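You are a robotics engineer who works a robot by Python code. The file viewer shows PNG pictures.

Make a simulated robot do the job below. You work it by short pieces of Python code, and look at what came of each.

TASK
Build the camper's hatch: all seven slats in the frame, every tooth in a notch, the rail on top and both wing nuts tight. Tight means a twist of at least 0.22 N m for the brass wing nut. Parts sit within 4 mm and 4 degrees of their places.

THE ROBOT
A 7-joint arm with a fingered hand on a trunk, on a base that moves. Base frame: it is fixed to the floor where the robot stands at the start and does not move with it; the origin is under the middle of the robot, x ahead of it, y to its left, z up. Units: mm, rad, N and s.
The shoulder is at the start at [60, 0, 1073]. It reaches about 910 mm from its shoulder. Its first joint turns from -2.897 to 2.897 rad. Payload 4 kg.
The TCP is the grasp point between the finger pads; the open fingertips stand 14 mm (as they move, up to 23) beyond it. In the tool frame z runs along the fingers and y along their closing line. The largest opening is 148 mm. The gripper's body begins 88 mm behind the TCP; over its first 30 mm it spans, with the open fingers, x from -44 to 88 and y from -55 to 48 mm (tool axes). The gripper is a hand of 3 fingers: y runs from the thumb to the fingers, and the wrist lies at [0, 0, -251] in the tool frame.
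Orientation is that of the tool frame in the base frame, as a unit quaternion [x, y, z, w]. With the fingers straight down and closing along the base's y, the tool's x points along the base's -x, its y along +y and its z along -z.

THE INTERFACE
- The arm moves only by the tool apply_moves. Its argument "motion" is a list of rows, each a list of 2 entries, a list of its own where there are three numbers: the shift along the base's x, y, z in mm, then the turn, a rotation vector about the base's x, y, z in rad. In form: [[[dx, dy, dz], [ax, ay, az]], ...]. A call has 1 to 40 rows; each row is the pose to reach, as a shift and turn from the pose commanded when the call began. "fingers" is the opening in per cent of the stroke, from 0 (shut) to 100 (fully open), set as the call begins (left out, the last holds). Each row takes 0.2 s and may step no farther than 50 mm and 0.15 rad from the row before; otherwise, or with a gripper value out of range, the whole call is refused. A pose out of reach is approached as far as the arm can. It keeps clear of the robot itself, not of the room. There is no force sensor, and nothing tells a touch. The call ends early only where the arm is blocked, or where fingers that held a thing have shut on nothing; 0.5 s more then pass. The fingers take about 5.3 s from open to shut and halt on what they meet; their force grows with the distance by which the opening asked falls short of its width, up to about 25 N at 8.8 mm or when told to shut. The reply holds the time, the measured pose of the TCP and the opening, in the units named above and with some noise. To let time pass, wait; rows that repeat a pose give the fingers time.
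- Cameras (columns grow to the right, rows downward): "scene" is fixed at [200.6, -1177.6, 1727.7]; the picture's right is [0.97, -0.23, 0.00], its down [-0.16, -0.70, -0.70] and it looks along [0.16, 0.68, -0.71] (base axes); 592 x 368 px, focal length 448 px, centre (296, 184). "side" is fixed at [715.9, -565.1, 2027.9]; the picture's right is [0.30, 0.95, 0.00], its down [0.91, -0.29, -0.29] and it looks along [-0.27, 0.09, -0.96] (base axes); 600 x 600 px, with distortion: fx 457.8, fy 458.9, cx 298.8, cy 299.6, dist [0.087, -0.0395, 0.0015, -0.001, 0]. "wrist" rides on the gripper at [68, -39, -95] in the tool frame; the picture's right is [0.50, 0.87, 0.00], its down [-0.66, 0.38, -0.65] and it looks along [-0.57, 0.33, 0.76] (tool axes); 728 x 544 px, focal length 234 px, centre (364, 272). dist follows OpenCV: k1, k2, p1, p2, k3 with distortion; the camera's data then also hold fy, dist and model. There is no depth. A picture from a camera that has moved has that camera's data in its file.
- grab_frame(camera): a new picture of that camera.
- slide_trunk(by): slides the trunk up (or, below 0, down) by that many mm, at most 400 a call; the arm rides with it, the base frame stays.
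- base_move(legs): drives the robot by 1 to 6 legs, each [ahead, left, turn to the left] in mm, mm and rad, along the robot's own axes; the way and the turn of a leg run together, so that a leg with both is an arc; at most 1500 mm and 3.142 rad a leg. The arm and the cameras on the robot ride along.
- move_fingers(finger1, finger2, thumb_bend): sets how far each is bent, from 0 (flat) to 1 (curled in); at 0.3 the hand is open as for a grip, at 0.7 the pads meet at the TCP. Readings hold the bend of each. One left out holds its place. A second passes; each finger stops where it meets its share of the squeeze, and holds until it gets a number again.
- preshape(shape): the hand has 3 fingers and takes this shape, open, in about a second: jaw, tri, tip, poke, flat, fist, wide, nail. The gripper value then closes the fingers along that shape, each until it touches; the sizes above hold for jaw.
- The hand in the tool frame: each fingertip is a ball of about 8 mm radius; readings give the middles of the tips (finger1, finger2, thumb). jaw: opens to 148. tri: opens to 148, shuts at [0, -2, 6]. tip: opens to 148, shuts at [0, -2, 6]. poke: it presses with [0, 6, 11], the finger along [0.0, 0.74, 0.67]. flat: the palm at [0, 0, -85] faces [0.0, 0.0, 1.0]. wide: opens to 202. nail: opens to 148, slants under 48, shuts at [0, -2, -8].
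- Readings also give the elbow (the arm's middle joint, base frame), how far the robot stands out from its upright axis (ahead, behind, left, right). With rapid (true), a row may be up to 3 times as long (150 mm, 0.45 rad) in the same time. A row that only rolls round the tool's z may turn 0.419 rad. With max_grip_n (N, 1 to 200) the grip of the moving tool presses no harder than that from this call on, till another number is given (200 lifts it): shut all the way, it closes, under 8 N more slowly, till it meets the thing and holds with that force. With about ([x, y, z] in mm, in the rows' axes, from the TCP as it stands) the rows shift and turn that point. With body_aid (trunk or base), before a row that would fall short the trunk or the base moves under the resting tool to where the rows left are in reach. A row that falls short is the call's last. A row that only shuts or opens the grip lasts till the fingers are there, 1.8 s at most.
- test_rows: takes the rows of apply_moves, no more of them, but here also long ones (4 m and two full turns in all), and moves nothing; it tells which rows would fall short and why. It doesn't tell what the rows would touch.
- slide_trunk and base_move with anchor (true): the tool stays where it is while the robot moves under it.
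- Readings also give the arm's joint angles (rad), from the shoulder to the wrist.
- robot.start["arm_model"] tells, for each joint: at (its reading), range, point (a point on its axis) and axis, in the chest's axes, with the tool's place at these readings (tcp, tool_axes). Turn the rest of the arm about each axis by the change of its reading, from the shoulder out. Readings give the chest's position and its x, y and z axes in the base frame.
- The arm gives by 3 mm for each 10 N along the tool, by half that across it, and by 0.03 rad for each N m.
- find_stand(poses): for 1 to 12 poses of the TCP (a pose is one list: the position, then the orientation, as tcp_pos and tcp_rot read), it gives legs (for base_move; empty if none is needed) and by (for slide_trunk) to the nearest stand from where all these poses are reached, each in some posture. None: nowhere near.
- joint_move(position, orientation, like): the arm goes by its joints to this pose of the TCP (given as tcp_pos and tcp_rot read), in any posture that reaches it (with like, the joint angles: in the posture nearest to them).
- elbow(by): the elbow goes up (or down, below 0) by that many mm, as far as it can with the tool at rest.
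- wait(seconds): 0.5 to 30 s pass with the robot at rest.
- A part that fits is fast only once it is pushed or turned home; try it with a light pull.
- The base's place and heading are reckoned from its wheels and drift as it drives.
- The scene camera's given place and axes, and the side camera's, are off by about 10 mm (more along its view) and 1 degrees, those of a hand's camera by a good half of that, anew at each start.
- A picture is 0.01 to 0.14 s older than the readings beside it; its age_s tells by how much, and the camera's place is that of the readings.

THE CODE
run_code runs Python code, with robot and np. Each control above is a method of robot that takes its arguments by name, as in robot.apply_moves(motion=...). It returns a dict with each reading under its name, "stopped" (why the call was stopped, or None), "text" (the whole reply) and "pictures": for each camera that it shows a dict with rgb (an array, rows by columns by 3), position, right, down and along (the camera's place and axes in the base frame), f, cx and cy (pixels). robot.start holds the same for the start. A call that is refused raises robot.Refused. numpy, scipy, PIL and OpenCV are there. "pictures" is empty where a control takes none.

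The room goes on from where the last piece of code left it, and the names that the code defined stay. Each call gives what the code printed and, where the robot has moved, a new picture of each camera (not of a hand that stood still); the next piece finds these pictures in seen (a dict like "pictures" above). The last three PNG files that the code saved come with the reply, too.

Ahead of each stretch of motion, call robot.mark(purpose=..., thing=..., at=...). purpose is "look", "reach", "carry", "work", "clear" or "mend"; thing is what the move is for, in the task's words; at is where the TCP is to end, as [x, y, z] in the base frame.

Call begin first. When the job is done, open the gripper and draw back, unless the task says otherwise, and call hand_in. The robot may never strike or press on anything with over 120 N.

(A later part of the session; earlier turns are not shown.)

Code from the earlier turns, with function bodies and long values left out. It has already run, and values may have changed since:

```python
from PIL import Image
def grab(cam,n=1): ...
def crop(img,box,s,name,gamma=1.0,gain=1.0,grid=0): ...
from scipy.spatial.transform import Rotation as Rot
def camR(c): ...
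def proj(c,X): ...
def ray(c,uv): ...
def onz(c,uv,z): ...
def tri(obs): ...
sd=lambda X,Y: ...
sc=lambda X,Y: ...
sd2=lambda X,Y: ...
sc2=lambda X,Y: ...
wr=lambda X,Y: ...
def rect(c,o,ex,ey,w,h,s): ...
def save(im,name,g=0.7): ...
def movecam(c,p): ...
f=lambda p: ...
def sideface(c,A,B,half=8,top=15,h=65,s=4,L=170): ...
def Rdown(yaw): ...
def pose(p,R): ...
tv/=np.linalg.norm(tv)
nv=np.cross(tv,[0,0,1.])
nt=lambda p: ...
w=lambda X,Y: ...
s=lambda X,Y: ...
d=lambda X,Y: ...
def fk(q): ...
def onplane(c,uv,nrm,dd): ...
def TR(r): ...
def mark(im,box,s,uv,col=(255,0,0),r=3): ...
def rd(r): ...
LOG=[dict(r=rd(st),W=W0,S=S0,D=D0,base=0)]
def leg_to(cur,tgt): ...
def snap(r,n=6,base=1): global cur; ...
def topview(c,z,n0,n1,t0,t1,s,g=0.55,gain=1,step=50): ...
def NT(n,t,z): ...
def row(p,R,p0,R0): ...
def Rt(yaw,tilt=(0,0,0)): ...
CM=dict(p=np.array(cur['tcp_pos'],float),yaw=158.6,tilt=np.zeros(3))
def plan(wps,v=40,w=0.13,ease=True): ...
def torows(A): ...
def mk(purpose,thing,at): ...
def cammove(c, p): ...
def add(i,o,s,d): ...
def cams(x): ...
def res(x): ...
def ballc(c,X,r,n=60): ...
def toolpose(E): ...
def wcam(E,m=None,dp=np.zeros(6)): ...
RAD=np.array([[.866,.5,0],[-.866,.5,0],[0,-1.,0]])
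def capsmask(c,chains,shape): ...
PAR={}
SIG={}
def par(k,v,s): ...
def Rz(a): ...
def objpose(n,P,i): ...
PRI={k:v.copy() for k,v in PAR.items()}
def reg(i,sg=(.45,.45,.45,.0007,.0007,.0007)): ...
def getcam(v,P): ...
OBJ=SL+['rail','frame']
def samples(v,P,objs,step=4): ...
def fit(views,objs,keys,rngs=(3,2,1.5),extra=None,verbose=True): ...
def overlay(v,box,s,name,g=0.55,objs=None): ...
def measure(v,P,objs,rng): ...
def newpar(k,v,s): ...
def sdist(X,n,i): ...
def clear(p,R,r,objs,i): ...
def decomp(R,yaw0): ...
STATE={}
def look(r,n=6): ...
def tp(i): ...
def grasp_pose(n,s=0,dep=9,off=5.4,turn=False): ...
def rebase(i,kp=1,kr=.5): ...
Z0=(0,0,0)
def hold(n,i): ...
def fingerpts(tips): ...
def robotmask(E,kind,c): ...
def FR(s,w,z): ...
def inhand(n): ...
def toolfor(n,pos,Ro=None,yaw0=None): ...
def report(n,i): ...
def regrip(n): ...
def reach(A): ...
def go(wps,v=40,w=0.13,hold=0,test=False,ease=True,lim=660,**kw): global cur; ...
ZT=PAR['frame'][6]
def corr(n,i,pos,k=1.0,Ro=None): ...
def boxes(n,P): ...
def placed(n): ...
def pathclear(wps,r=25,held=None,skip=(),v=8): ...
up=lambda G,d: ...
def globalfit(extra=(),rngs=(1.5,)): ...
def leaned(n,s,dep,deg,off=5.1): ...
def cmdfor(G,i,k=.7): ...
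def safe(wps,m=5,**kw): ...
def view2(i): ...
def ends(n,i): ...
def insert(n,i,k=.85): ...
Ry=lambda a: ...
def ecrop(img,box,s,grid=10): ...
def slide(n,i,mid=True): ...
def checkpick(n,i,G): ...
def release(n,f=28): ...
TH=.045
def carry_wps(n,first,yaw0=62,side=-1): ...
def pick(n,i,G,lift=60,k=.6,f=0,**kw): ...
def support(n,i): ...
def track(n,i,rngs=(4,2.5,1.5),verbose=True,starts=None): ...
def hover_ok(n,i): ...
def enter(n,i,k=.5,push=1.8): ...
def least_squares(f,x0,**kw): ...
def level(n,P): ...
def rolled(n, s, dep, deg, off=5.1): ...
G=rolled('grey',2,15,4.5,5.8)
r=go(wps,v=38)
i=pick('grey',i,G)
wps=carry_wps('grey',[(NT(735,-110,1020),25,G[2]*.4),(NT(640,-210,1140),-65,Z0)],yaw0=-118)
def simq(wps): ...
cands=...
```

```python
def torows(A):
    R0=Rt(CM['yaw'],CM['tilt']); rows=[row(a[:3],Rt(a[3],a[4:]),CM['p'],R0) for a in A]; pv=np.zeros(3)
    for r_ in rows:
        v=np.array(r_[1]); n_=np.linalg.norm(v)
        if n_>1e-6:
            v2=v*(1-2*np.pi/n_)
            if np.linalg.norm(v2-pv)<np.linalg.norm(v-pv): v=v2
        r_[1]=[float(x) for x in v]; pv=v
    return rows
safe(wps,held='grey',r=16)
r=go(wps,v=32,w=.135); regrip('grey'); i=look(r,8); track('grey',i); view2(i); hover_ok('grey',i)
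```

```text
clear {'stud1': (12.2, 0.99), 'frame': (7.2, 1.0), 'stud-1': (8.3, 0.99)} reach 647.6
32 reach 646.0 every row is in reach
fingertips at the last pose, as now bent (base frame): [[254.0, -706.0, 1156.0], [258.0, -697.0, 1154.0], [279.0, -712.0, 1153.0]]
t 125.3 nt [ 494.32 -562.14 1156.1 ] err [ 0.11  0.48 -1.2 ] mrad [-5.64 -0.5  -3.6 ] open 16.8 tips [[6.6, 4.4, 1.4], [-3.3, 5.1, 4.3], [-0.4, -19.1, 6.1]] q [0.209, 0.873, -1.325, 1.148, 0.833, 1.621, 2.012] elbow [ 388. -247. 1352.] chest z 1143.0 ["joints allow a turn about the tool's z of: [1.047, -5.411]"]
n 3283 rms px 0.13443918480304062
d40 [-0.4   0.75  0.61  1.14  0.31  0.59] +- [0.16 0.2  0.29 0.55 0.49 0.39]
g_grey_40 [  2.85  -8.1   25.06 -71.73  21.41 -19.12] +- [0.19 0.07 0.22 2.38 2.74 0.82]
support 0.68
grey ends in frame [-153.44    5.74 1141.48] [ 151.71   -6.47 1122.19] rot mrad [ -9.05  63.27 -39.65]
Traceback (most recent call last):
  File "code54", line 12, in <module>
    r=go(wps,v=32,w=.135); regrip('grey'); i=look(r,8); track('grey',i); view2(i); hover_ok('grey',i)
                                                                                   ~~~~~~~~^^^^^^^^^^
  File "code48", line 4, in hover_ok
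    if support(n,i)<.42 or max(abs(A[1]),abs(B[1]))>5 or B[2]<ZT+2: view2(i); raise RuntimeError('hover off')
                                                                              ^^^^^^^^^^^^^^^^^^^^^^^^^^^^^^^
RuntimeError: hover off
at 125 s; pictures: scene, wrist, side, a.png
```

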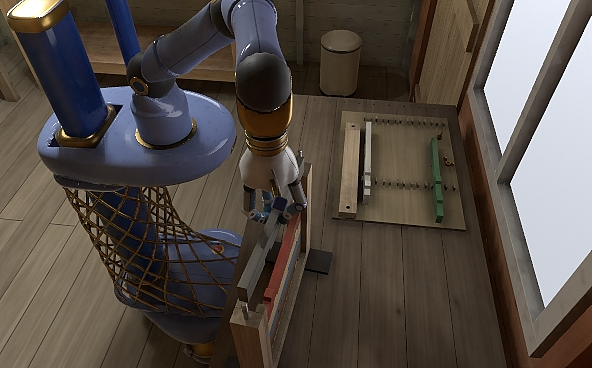

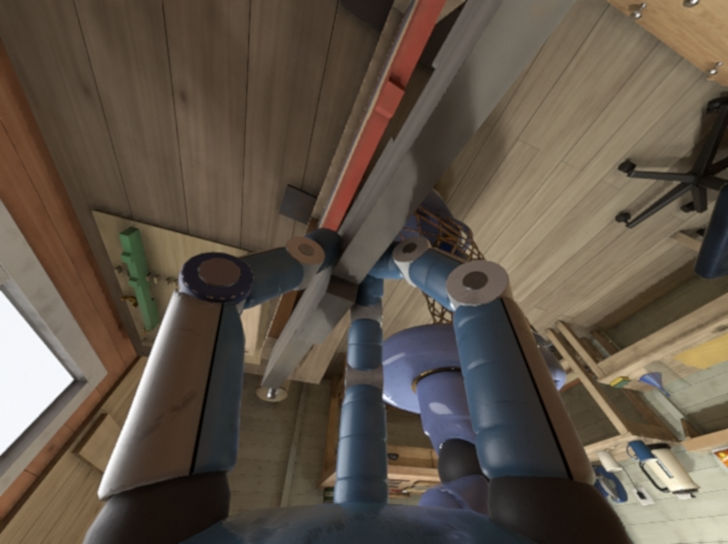

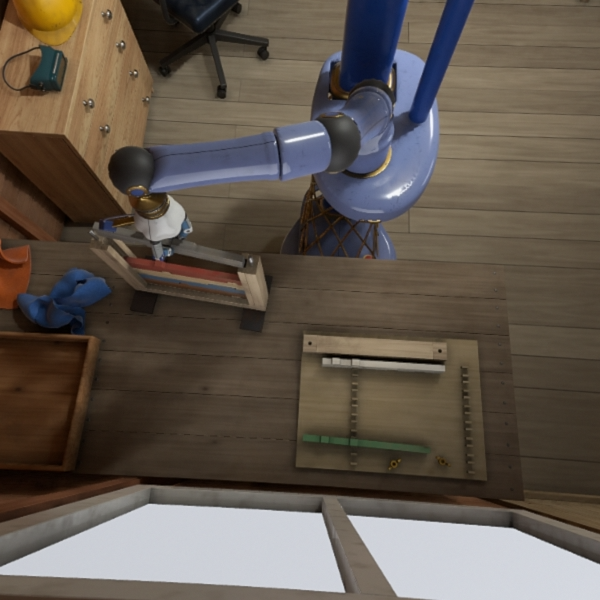

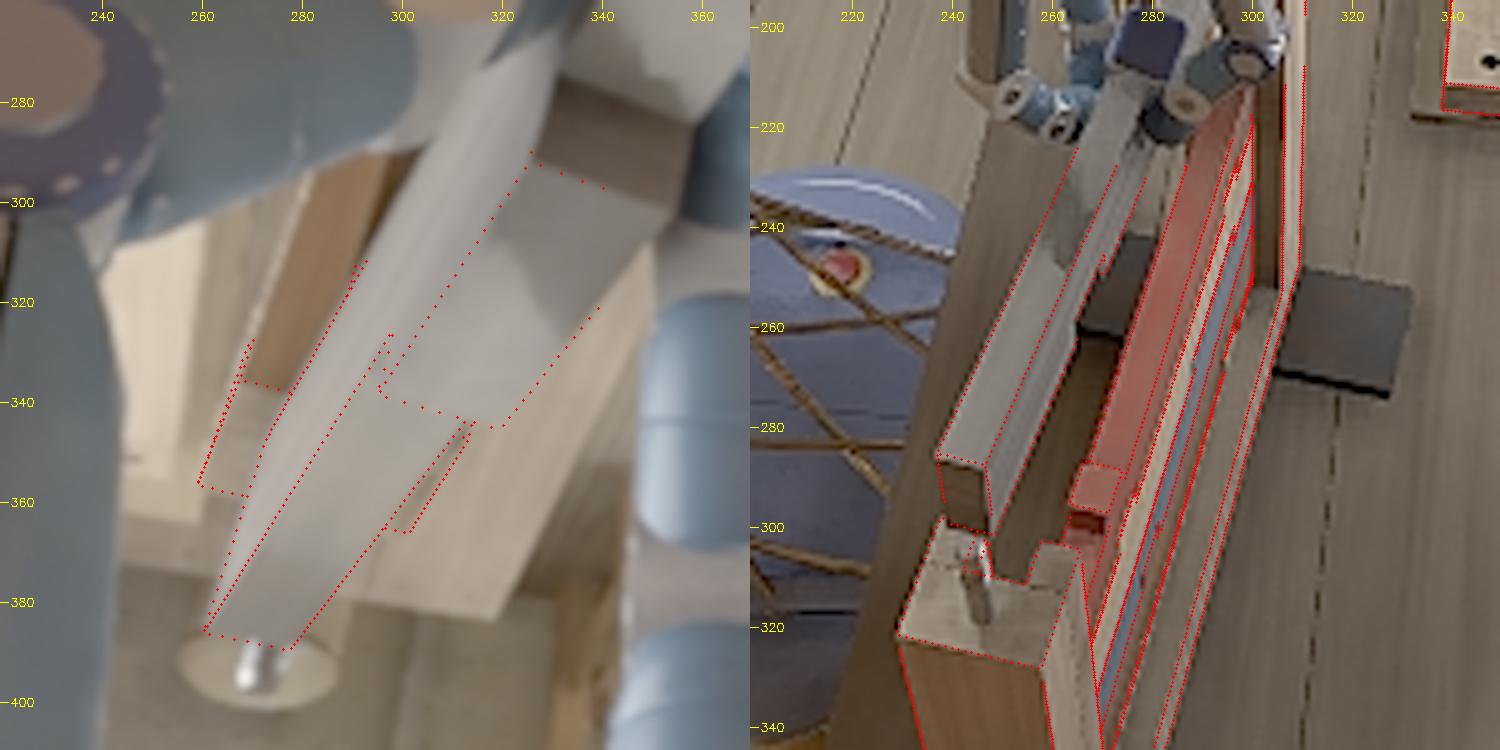

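```python
r=go([corr('grey',i,FR(-2,0,ZT+12),.5,Ry(TH))],v=4,w=.02); regrip('grey'); i=look(r,8); track('grey',i,verbose=False); hover_ok('grey',i)
i=enter('grey',i,k=.6); i=slide('grey',i,mid=False)
```

```text
t 126.8 nt [ 494.11 -562.97 1155.2 ] err [ 1.17  0.39 -0.3 ] mrad [-2.91 -1.6  -3.01] open 16.7 tips [[6.6, 4.4, 1.4], [-3.5, 5.5, 4.6], [-0.4, -19.1, 6.1]] q [0.237, 0.876, -1.306, 1.119, 0.831, 1.644, 1.983] elbow [ 384. -258. 1350.] chest z 1143.0 ["joints allow a turn about the tool's z of: [1.047, -5.411]"]
support 0.64
grey ends in frame [-155.21    1.16 1138.49] [ 150.44   -0.74 1124.11] rot mrad [-3.17 47.04 -6.15]
t 130.1 nt [ 493.29 -561.68 1118.8 ] err [ 0.43  0.62 -0.02] mrad [-3.01 -1.76  4.04] open 16.9 tips [[6.6, 4.4, 1.4], [-3.4, 5.0, 5.4], [0.2, -20.3, 4.8]] q [0.25, 0.904, -1.257, 1.178, 0.852, 1.604, 1.946] elbow [ 390. -260. 1341.] chest z 1143.0 ["joints allow a turn about the tool's z of: [1.222, -5.411]"]
support 0.56
grey ends in frame [-152.47   -0.27 1098.89] [ 153.38    0.08 1089.53] rot mrad [-10.47  30.58   1.31]
t 132.4 nt [ 492.76 -563.38 1036.1 ] err [-0.03 -0.18  0.73] mrad [-5.51 -4.17 -3.37] open 17.5 tips [[6.2, 4.5, 2.4], [-4.1, 3.2, 5.0], [0.2, -20.3, 4.8]] q [0.248, 1.002, -1.203, 1.3, 0.925, 1.473, 1.885] elbow [ 408. -263. 1314.] chest z 1142.9 ["joints allow a turn about the tool's z of: [1.222, -5.411]"]
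support 0.59
grey ends in frame [-154.07   -0.23 1011.4 ] [ 151.93    0.21 1011.07] rot mrad [-8.3   1.07  1.42]
level 1011.4199893272531
at 132 s; pictures: scene, wrist, side, a.png
```

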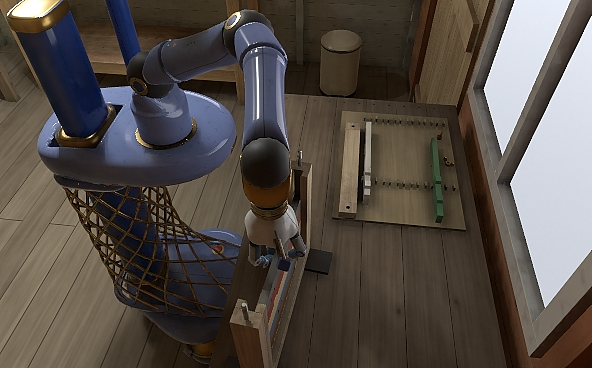

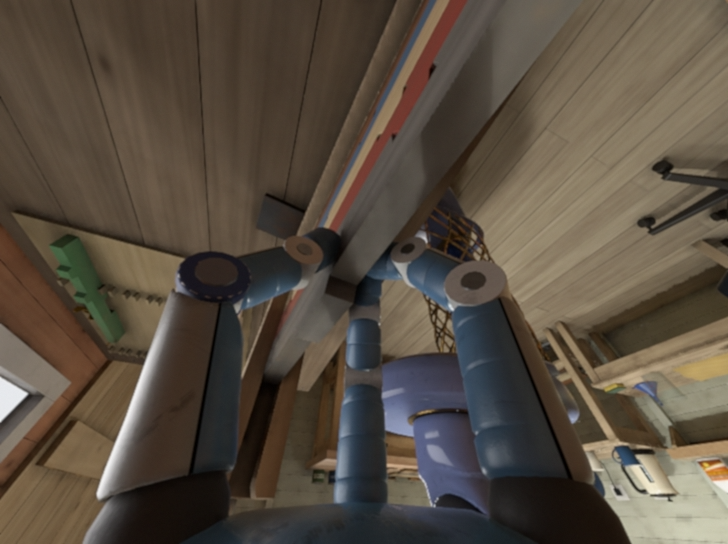

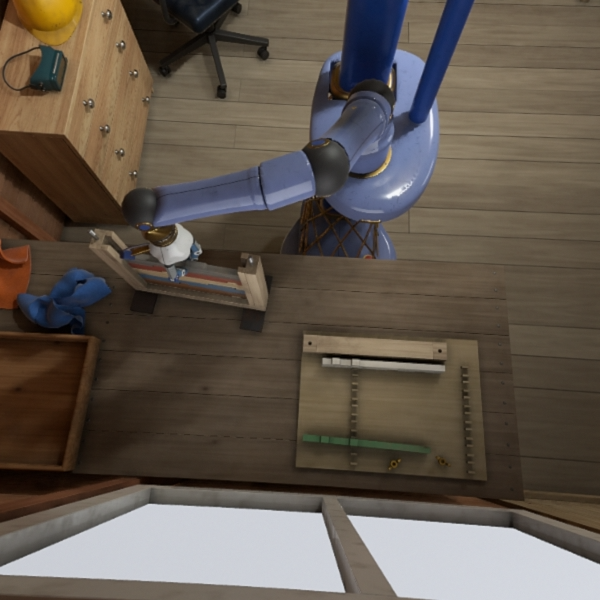

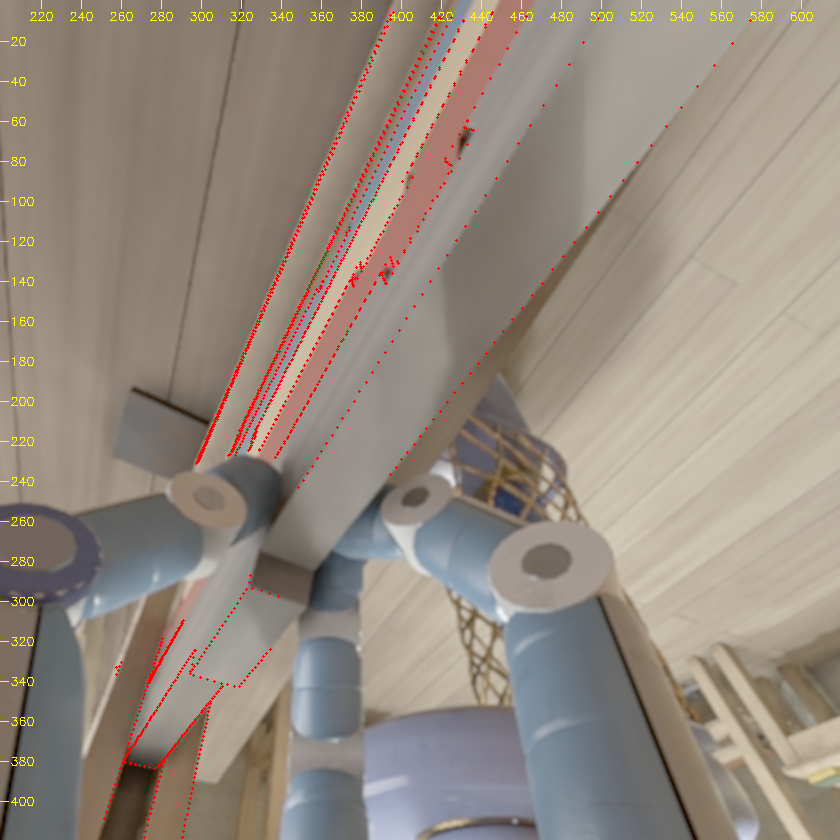

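```python
def rolled2(n,s,dep,deg,off=5.1):
    # thumb on the far side, wrist leaning toward the robot
    pb,Rb=objpose(n,PAR,len(LOG)-1); c=pb+Rb@[s,0,PAR['h_'+n][0]-dep]; ex=Rb[:,0]*np.sign(Rb[:,0]@tv); y=np.degrees(np.arctan2(ex[1],ex[0]))-180; tl=-np.radians(deg)*ex
    return (c-Rt(y,tl)@[0,-off,6],y,tl)
placed('grey')
for deg in (15.5,16.5,17.5):
    G=rolled2('green',12,13,deg,5.6); R=Rt(*G[1:]); back=lambda G,d:(G[0]-d*Rt(*G[1:])[:,2],G[1],G[2])
    wps=[(CM['p']+[0,0,42],None,None),(FR(25,-85,1075),-115,Z0),(FR(160,-140,1050),-113,Z0),(NT(770,-250,990),G[1],G[2]*.7),up(G,65),up(G,38),G]
    print(deg,nt(G[0]),[nt(G[0]+R@t_) for t_ in RAD*26+[0,0,6]]); pathclear(wps,26); go(wps,test=True); print(simq(wps)[-1])
c=getcam(('W',39),PAR); Image.fromarray(np.hstack([topview(getcam(('W',a),PAR),845,830,930,-190,-60,4,step=10) for a in (24,26,37)])).save('a.png')
```

```text
15.5 [ 862.92 -108.08  851.71] [array([ 851.12, -130.15,  842.46]), array([852.89, -85.15, 842.46]), array([ 889.56, -109.13,  852.88])]
clear {'red': (20.2, 0.01), 'grey': (3.0, 0.02), 'green': (2.6, 1.0)} reach 663.7
22 reach 664.0 every row is in reach
fingertips at the last pose, as now bent (base frame): [[762.0, -411.0, 849.0], [768.0, -403.0, 846.0], [787.0, -415.0, 853.0]]
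[-0.21  1.59 -1.12  0.27  1.14  1.17  3.13]
16.5 [ 862.85 -108.08  851.59] [array([ 851.21, -130.15,  842.14]), array([852.98, -85.16, 842.14]), array([ 889.46, -109.12,  853.22])]
clear {'red': (20.2, 0.01), 'grey': (3.0, 0.02), 'green': (2.5, 1.0)} reach 659.6
22 reach 660.0 every row is in reach
fingertips at the last pose, as now bent (base frame): [[762.0, -411.0, 849.0], [768.0, -403.0, 846.0], [787.0, -415.0, 853.0]]
[-0.29  1.55 -1.1   0.45  1.16  1.11  3.04]
17.5 [ 862.78 -108.07  851.46] [array([ 851.31, -130.16,  841.83]), array([853.08, -85.16, 841.83]), array([ 889.36, -109.12,  853.56])]
clear {'red': (20.2, 0.01), 'grey': (3.0, 0.02), 'green': (2.4, 0.98)} reach 655.5
22 reach 655.0 every row is in reach
fingertips at the last pose, as now bent (base frame): [[762.0, -411.0, 848.0], [768.0, -403.0, 846.0], [787.0, -415.0, 853.0]]
[-0.32  1.53 -1.09  0.54  1.18  1.07  2.99]
at 132 s; pictures: scene, wrist, side, a.png
```

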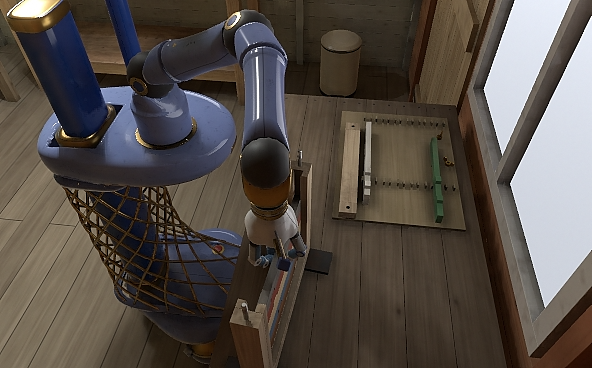

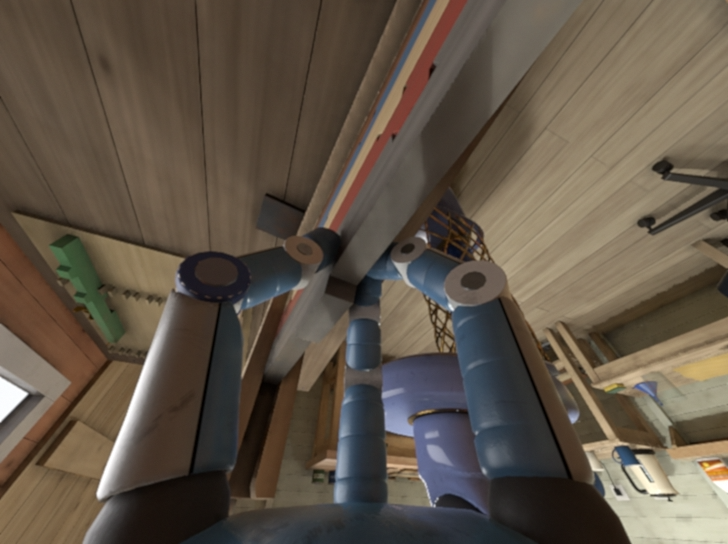

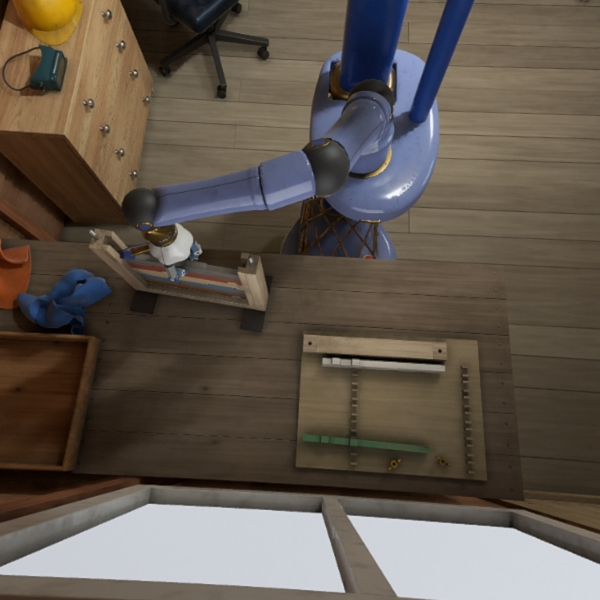

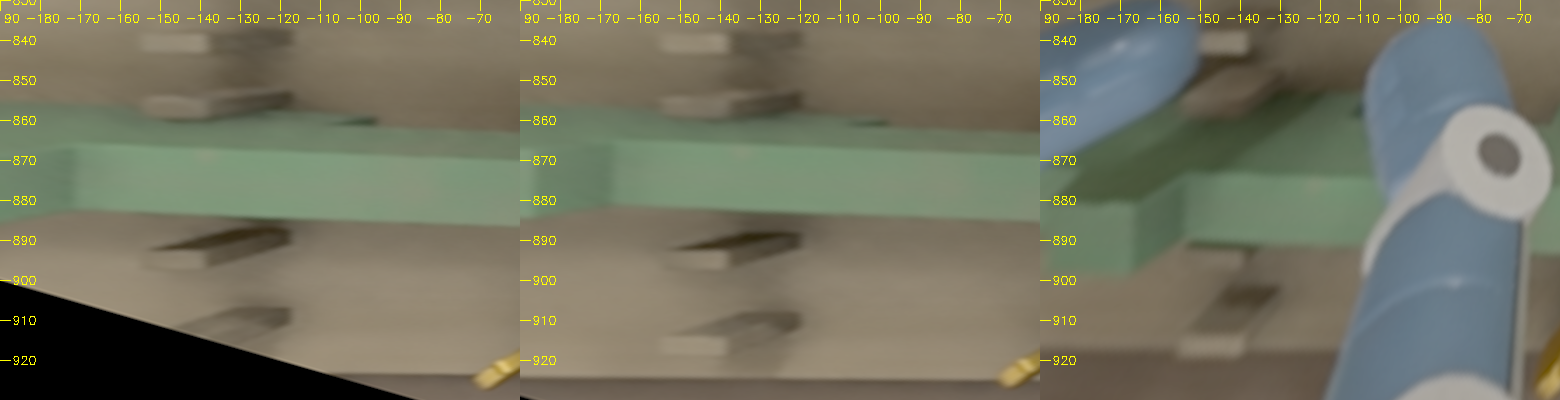

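```python
G=rolled2('green',14,13,17.7,5.8); G=(G[0],G[1]+1.5,G[2])
r=release('grey',23)
wps=[(CM['p']+[0,0,42],None,None),(FR(25,-85,1075),-115,Z0),(FR(160,-140,1050),-112,Z0),(NT(770,-250,990),G[1],G[2]*.7),up(G,65),up(G,38)]
safe(wps+[G],m=1,r=25)
mk('reach','green slat',G[0])
r=go(wps,v=38); i=look(r); checkpick('green',i,G); overlay(('S',i),(210,135,350,368),4,'b.png',0.6)
```

```text
t 133.8 nt [ 491.93 -562.3  1035.2 ] err [-0.43  1.12 -0.17] mrad [-1.01 -3.82 -5.06] open 35.9 tips [[20.9, 12.2, 6.3], [-22.4, 12.9, 6.8], [0.6, -25.1, 6.0]] q [0.246, 1.004, -1.203, 1.3, 0.925, 1.473, 1.888] elbow [ 411. -261. 1312.] chest z 1142.8 ["joints allow a turn about the tool's z of: [1.222, -5.411]"]
clear {'red': (19.8, 0.01), 'grey': (2.0, 0.02), 'green': (1.6, 1.0)} reach 654.8
22 reach 655.0 every row is in reach
fingertips at the last pose, as now bent (base frame): [[752.0, -421.0, 843.0], [767.0, -381.0, 842.0], [794.0, -415.0, 854.0]]
t 138.7 nt [ 863.81 -106.95  889.6 ] err [ 0.77 -1.24  0.22] mrad [-2.21 -1.75 -4.39] open 34.6 tips [[20.9, 12.2, 6.3], [-22.4, 12.9, 6.8], [-0.2, -25.3, 6.1]] q [-0.337, 1.45, -1.054, 0.578, 1.11, 1.098, 2.971] elbow [ 467.  -79. 1165.] chest z 1143.5 ["joints allow a turn about the tool's z of: [0.0, -6.109]"]
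n 2799 rms px 0.1209833213672386
d44 [ 0.19 -0.06 -0.06  0.12 -0.15  0.28] +- [0.16 0.28 0.17 0.55 0.57 0.56]
p_green_44 [ 769.95 -421.41 1168.52] +- [0.18 0.3  0.76]
moved [-0.17 -0.29 -0.  ]
[ 0.65 -0.39 38.65] -0.28470043150718993 [-1.94  1.21  0.  ]
at 139 s; pictures: scene, wrist, side, a.png, b.png
```

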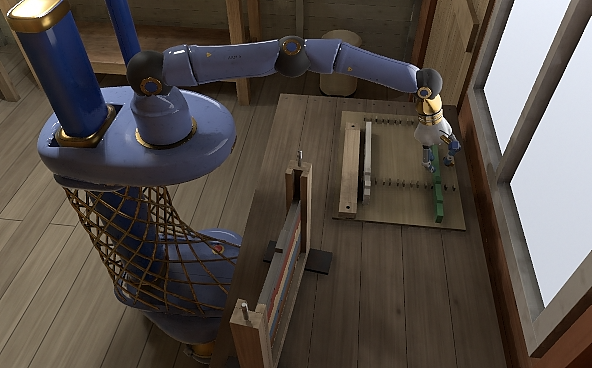

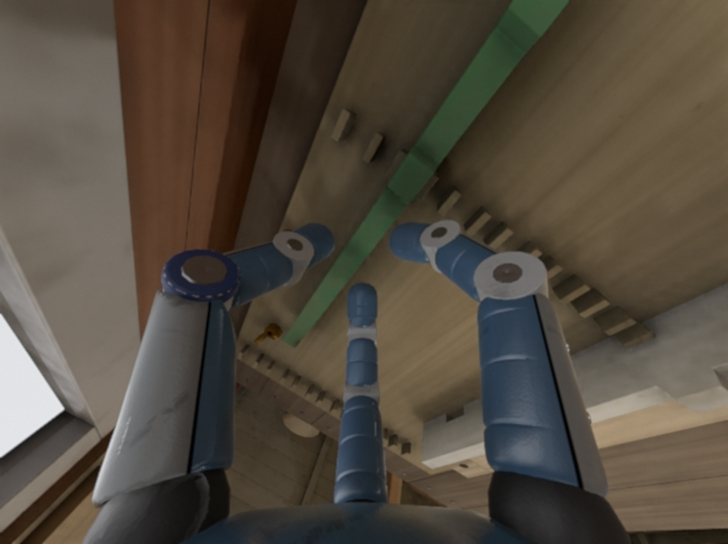

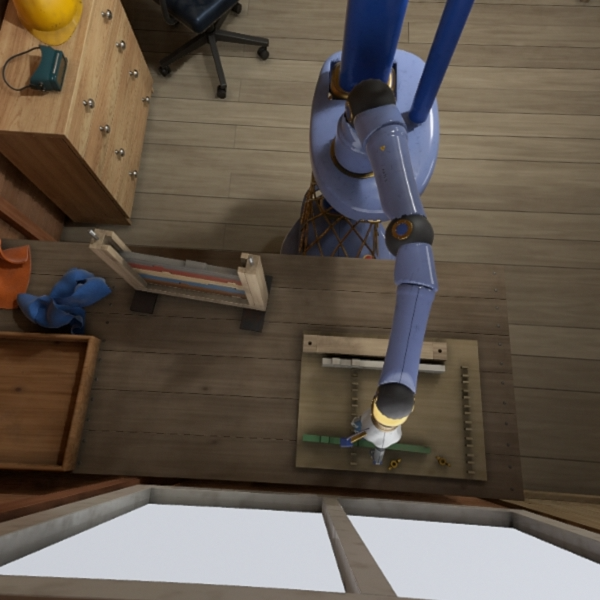

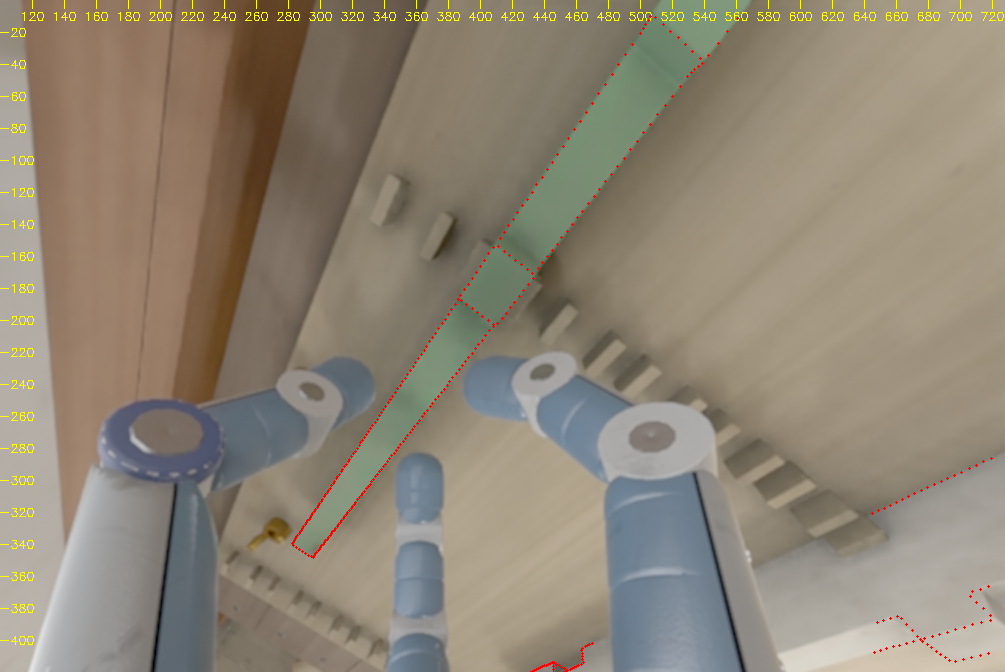

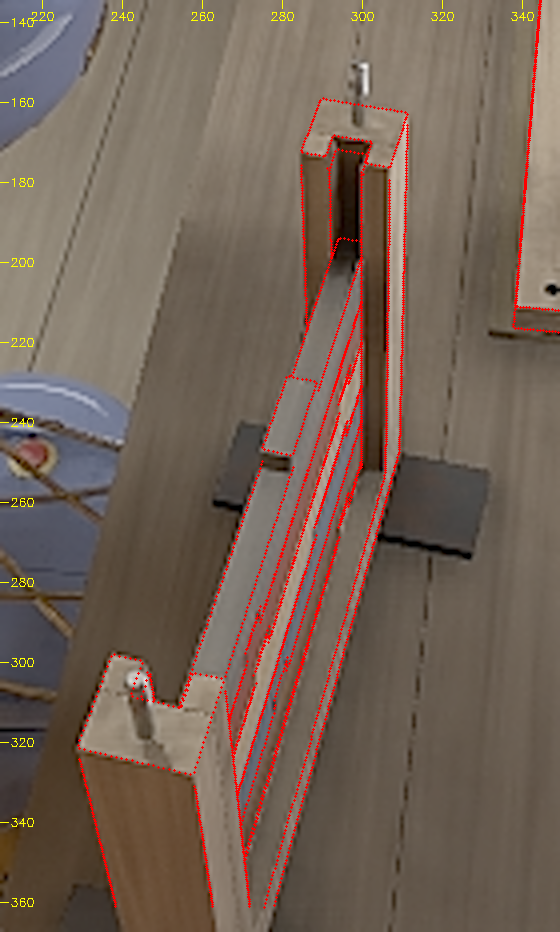

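```python
Gc=cmdfor(G,i,.5); h=CM['p'][2]-Gc[0][2]; print(go([up(Gc,h*.7),Gc],test=True))
r=go([up(Gc,h*.7),Gc],v=11)
r=go([Gc],fingers=0); i=look(r); fit([('W',i)],[m for m in OBJ if m!='green'],['d%d'%i],rngs=(3,1.5),verbose=False); print(nt(tp(i)[0]-G[0]))
hold('green',i); SIG['g_green'][3]=.2; LOG[i]['state']=dict(STATE); track('green',i,starts=[(0,0,0),(.15,0,0),(.3,0,0),(-.15,0,0),(.15,0,.04),(.15,0,-.04)]); print(PRI['g_green'])
overlay(('W',i),(200,0,620,420),2.5,'a.png',0.5)
```

```text
1 reach 655.0 every row is in reach
fingertips at the last pose, as now bent (base frame): [[752.0, -421.0, 842.0], [767.0, -381.0, 842.0], [792.0, -414.0, 853.0]]
True
t 140.3 nt [ 862.63 -105.26  850.1 ] err [ 0.5   0.47 -0.95] mrad [-1.77 -2.99 -3.93] open 34.6 tips [[20.9, 12.2, 6.3], [-22.4, 12.9, 6.8], [-0.2, -25.3, 6.1]] q [-0.34, 1.503, -1.023, 0.588, 1.117, 1.028, 2.955] elbow [ 465.  -78. 1147.] chest z 1143.5 ["joints allow a turn about the tool's z of: [0.0, -6.109]"]
t 142.2 nt [ 861.72 -105.39  850.2 ] err [-0.4   0.67 -0.85] mrad [ 0.8  -3.25 -1.87] open 16.3 tips [[3.5, 5.8, 4.1], [-8.1, 4.7, 3.1], [-0.7, -20.3, 5.1]] q [-0.339, 1.504, -1.023, 0.585, 1.117, 1.03, 2.955] elbow [ 463.  -78. 1148.] chest z 1143.4 ["joints allow a turn about the tool's z of: [0.0, -6.109]"]
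[-1.53  1.5  -1.36]
n 2671 rms px 0.1268348480965466
d45 [ 0.82  0.07  0.02 -0.23  0.1  -0.39] +- [0.22 0.34 0.17 0.66 0.68 0.63]
g_green [14.68 -1.72 20.33  0.03  6.81 26.78] +- [0.19 0.1  0.29 0.   2.31 0.98]
support 0.92
green ends in frame [ 335.28 -320.09  830.93] [ 640.8  -302.9   831.86] rot mrad [-32.53  -3.96  56.17]
[15.85 -2.22 20.77  0.    0.    0.  ]
at 142 s; pictures: scene, wrist, side, a.png
```

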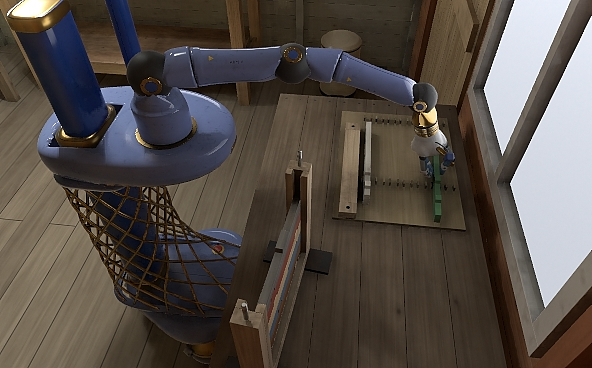

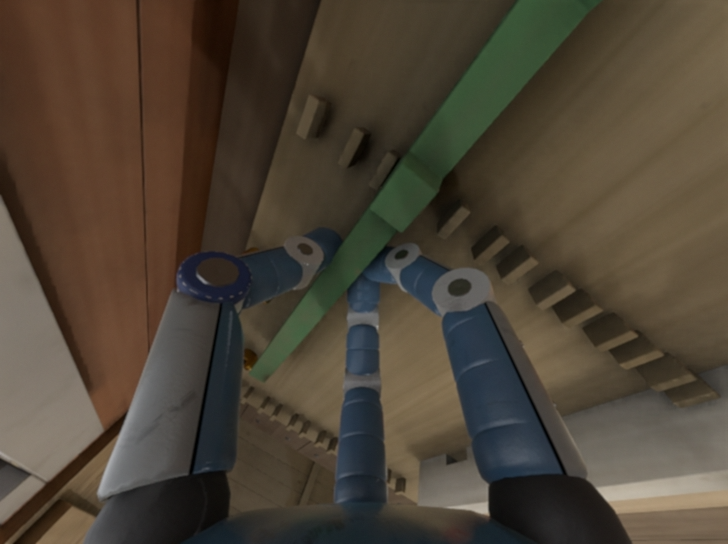

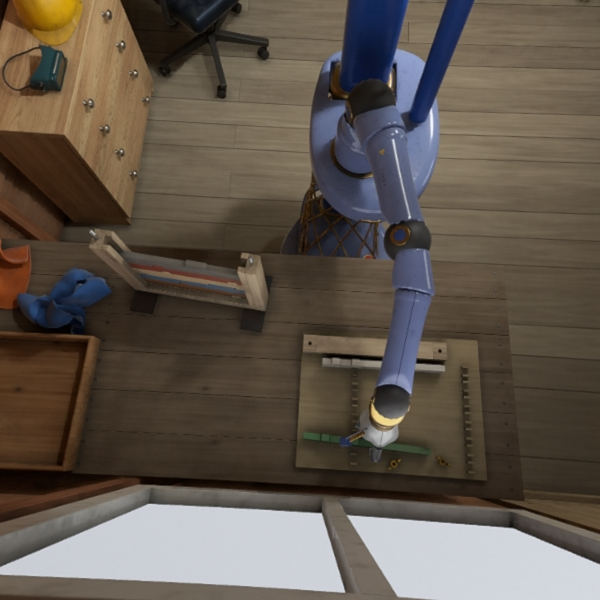

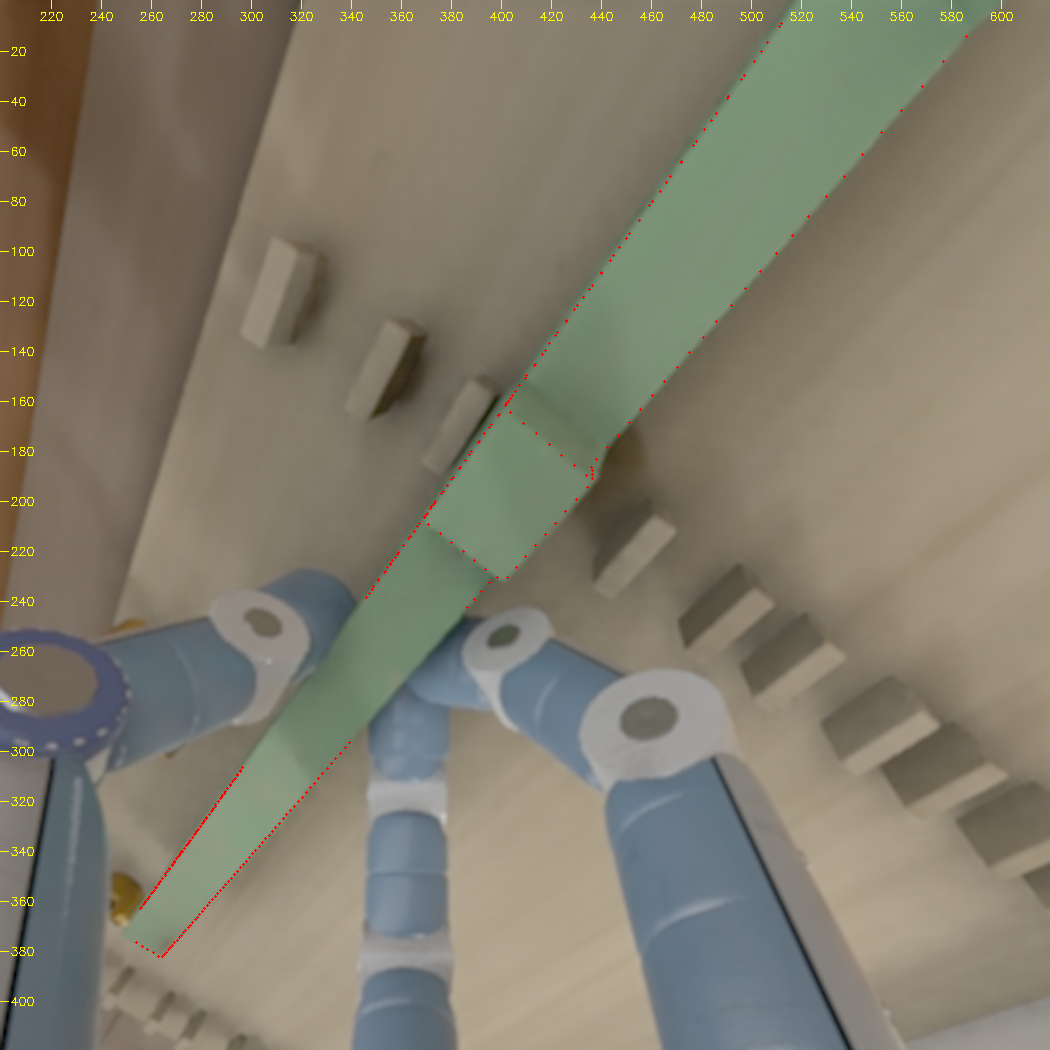

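```python
mk('carry','green slat',FR(0,0,1070))
r=go([up(Gc,22),(Gc[0]+[0,0,65]-12*nv,Gc[1],Gc[2])],v=13); regrip('green'); SIG[STATE['green']][3]=.15; i=look(r)
ST=[(0,0,0),(.12,0,0),(.25,0,0),(.12,0,.05),(.12,0,-.05),(.25,0,.05),(.25,0,-.05),(.1,.06,0),(.1,-.06,0)]
track('green',i,starts=ST); overlay(('W',i),(200,0,620,420),2.5,'a.png',0.5)
```

```text
t 144.1 nt [ 850.2  -106.02  917.2 ] err [-0.18 -0.09  1.15] mrad [ 0.45 -6.26 -3.41] open 16.2 tips [[3.5, 5.8, 4.1], [-8.1, 4.7, 3.1], [-0.7, -20.3, 5.1]] q [-0.431, 1.37, -1.096, 0.777, 1.166, 1.094, 2.864] elbow [ 453.  -50. 1194.] chest z 1144.8 ["joints allow a turn about the tool's z of: [0.175, -6.109]"]
n 2670 rms px 0.13793312888881468
d46 [-0.08 -0.26 -0.65 -0.35 -0.45  0.29] +- [0.21 0.23 0.22 0.57 0.61 0.58]
g_green_46 [18.4  -3.39 15.93 41.42 21.89 19.01] +- [0.32 0.16 0.46 3.72 5.64 2.4 ]
support 0.81
green ends in frame [ 329.9  -309.77  904.89] [ 635.36 -292.06  901.37] rot mrad [-45.17  10.19  58.14]
at 144 s; pictures: scene, wrist, side, a.png
```

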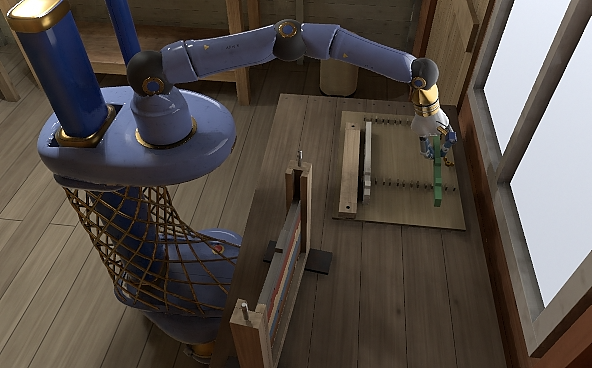

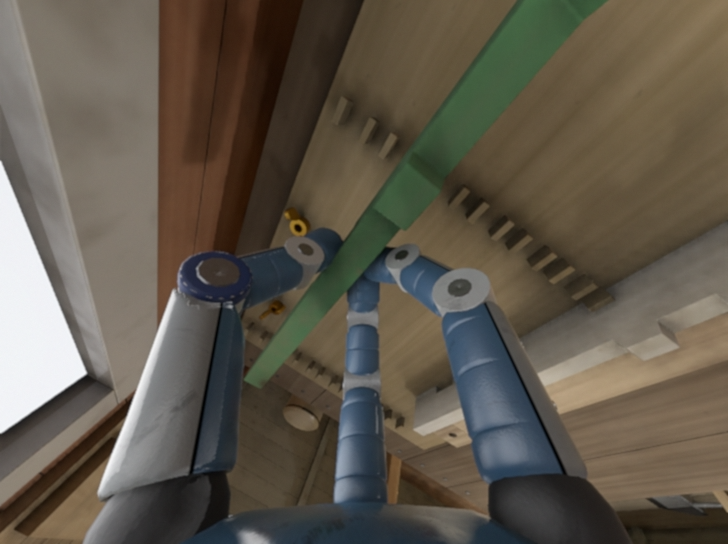

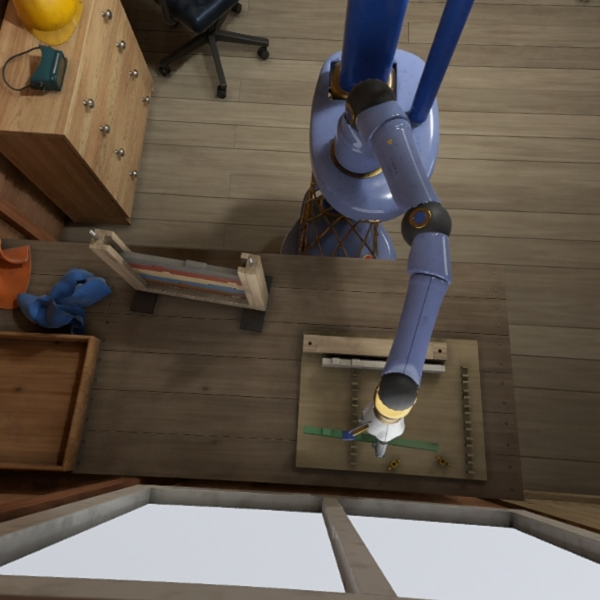

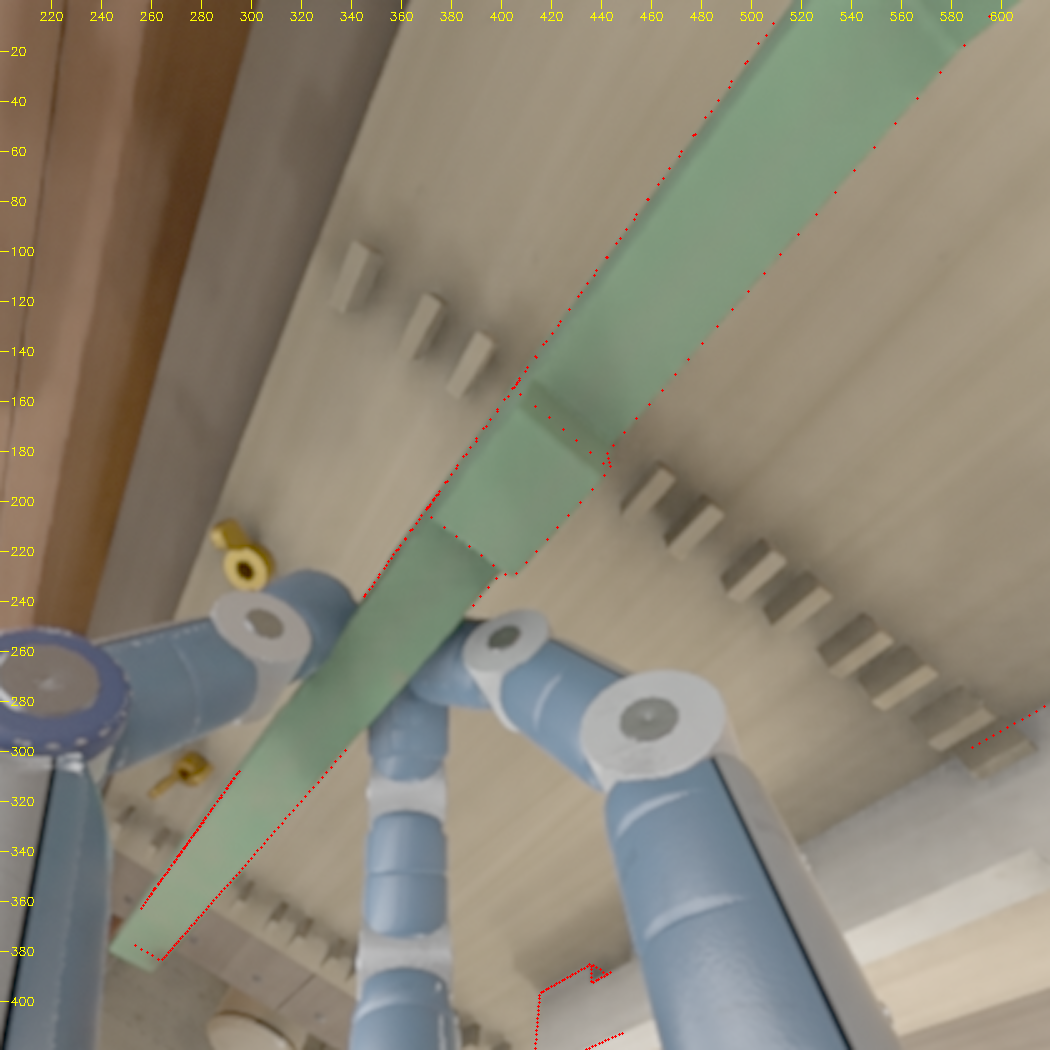

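```python
def support3(n,i):
    o=[]
    for kk in 'WSD':
        c,S=samples((kk,i),PAR,[n]); s=[q for q in S if q['n']==n][0]; M=measure((kk,i),PAR,[n],.75)
        o.append((M[0]['w']**2).sum()/np.minimum(1,s['ln']/4).sum() if M else 0)
    return np.array(o)
def track2(n,i,starts):
    k=LOG[i]['state'][n]; g0=PRI[k].copy(); best=(-1,None); piv=np.array([0,-5,4.])
    for d in starts:
        Q=Rot.from_rotvec(d); PAR[k]=np.r_[piv+Q.apply(g0[:3]-piv),(Q*Rot.from_rotvec(g0[3:])).as_rotvec()]
        fit([('W',i),('S',i),('D',i)],[n],[k],rngs=(3,2,1.5),verbose=False); s=support3(n,i).sum()
        if s>best[0]: best=(s,PAR[k].copy())
    PAR[k]=best[1]
    fit([('W',i),('S',i),('D',i)],OBJ,['d%d'%i,k],rngs=(2,1.5)); print('support',support3(n,i)); report(n,i)
ST=[(0,b,c) for b in (0,-.04,.04) for c in (0,.025,-.025)]
track2('green',i,ST); overlay(('W',i),(200,0,620,420),2.5,'a.png',0.5)
```

```text
n 2616 rms px 0.12243792046970356
d46 [-0.01 -0.38 -0.59 -0.29 -0.38  0.33] +- [0.2  0.23 0.21 0.56 0.61 0.56]
g_green_46 [ 14.21  -2.82  20.52  90.   -24.4   44.21] +- [0.25 0.21 0.39 6.48 2.74 1.47]
support [0.59 0.33 0.29]
green ends in frame [ 334.12 -309.21  892.12] [ 639.45 -293.71  905.14] rot mrad [-90.1  -44.82  48.72]
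at 144 s; pictures: a.png
```

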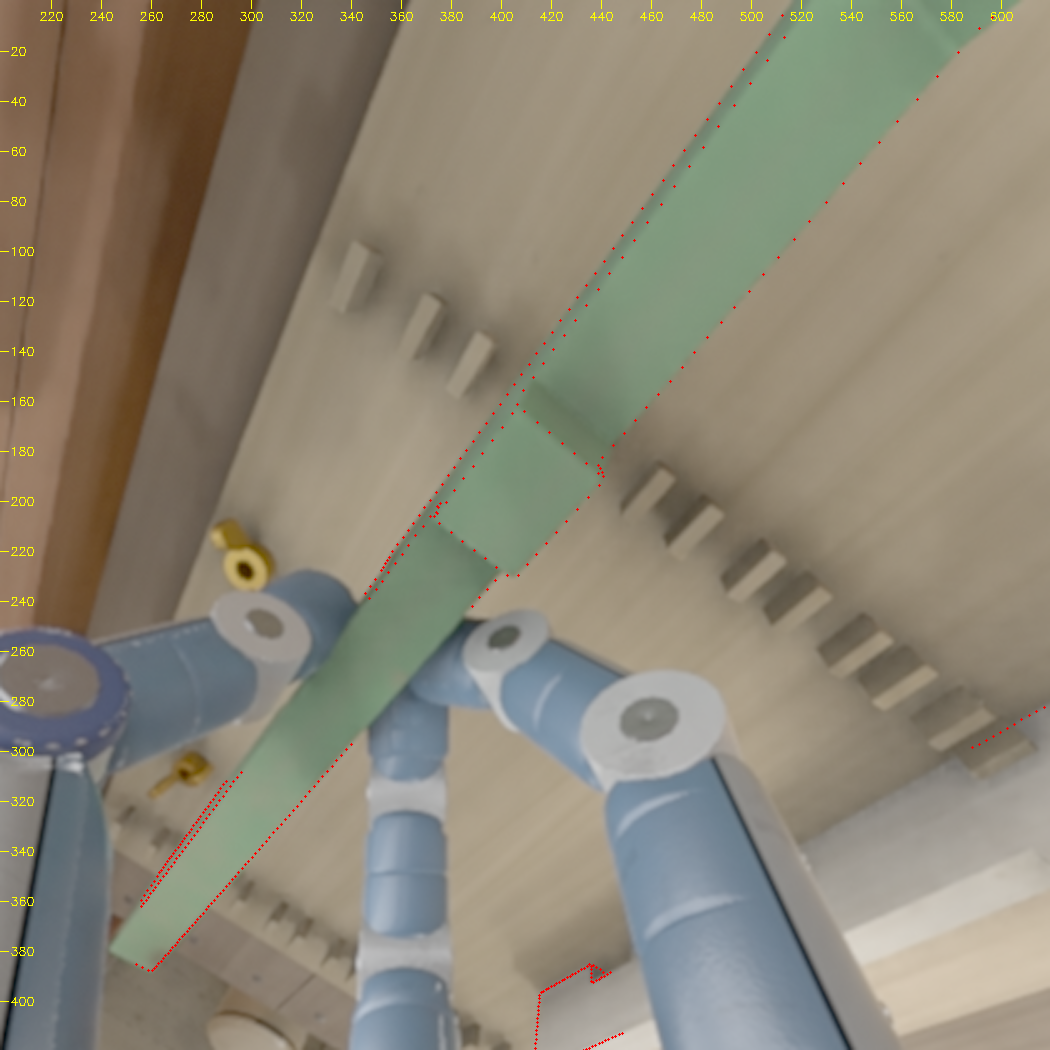

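```python
n='green'
wps=[(NT(740,-190,1060),-114,G[2]*.85),toolfor(n,FR(125,-62,ZT+32),Ry(TH),-118),toolfor(n,FR(1,-28,ZT+28),Ry(TH),-118),toolfor(n,FR(-1,-1.5,ZT+22),Ry(TH),-118)]
safe(wps,held=n,r=16)
r=go(wps,v=30,w=.1); regrip(n); SIG[STATE[n]][3]=.1; i=look(r,8)
ST=[(a,b,c) for a in (0,.1) for b in (0,-.04,.04) for c in (0,.025,-.025)]
track2(n,i,ST); view2(i)
```

```text
clear {'stud1': (11.8, 0.99), 'frame': (15.2, 1.0), 'stud-1': (8.8, 0.99)} reach 635.3
20 reach 631.0 every row is in reach
fingertips at the last pose, as now bent (base frame): [[262.0, -692.0, 1154.0], [267.0, -683.0, 1154.0], [286.0, -699.0, 1158.0]]
t 149.4 nt [ 496.27 -550.92 1159.4 ] err [ 0.84 -0.72  1.11] mrad [-3.42 -6.39 -2.47] open 16.2 tips [[3.5, 5.8, 4.1], [-8.1, 4.7, 3.1], [-0.7, -20.3, 5.1]] q [0.082, 0.686, -1.293, 1.44, 0.853, 1.358, 1.801] elbow [ 351. -212. 1398.] chest z 1142.2 ["joints allow a turn about the tool's z of: [1.396, -5.236]"]
n 2810 rms px 0.12803147189684472
d47 [-0.37  0.27 -0.53  0.9   1.53 -0.03] +- [0.16 0.3  0.3  0.64 0.55 0.56]
g_green_47 [ 13.5   -3.05  20.58  98.43 -29.74  48.08] +- [0.23 0.14 0.39 2.98 4.03 1.89]
support [0.65 0.75 0.76]
green ends in frame [-152.23   -0.61 1146.59] [ 153.53   -2.04 1134.67] rot mrad [-12.01  38.98  -4.44]
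at 149 s; pictures: scene, wrist, side, a.png
```

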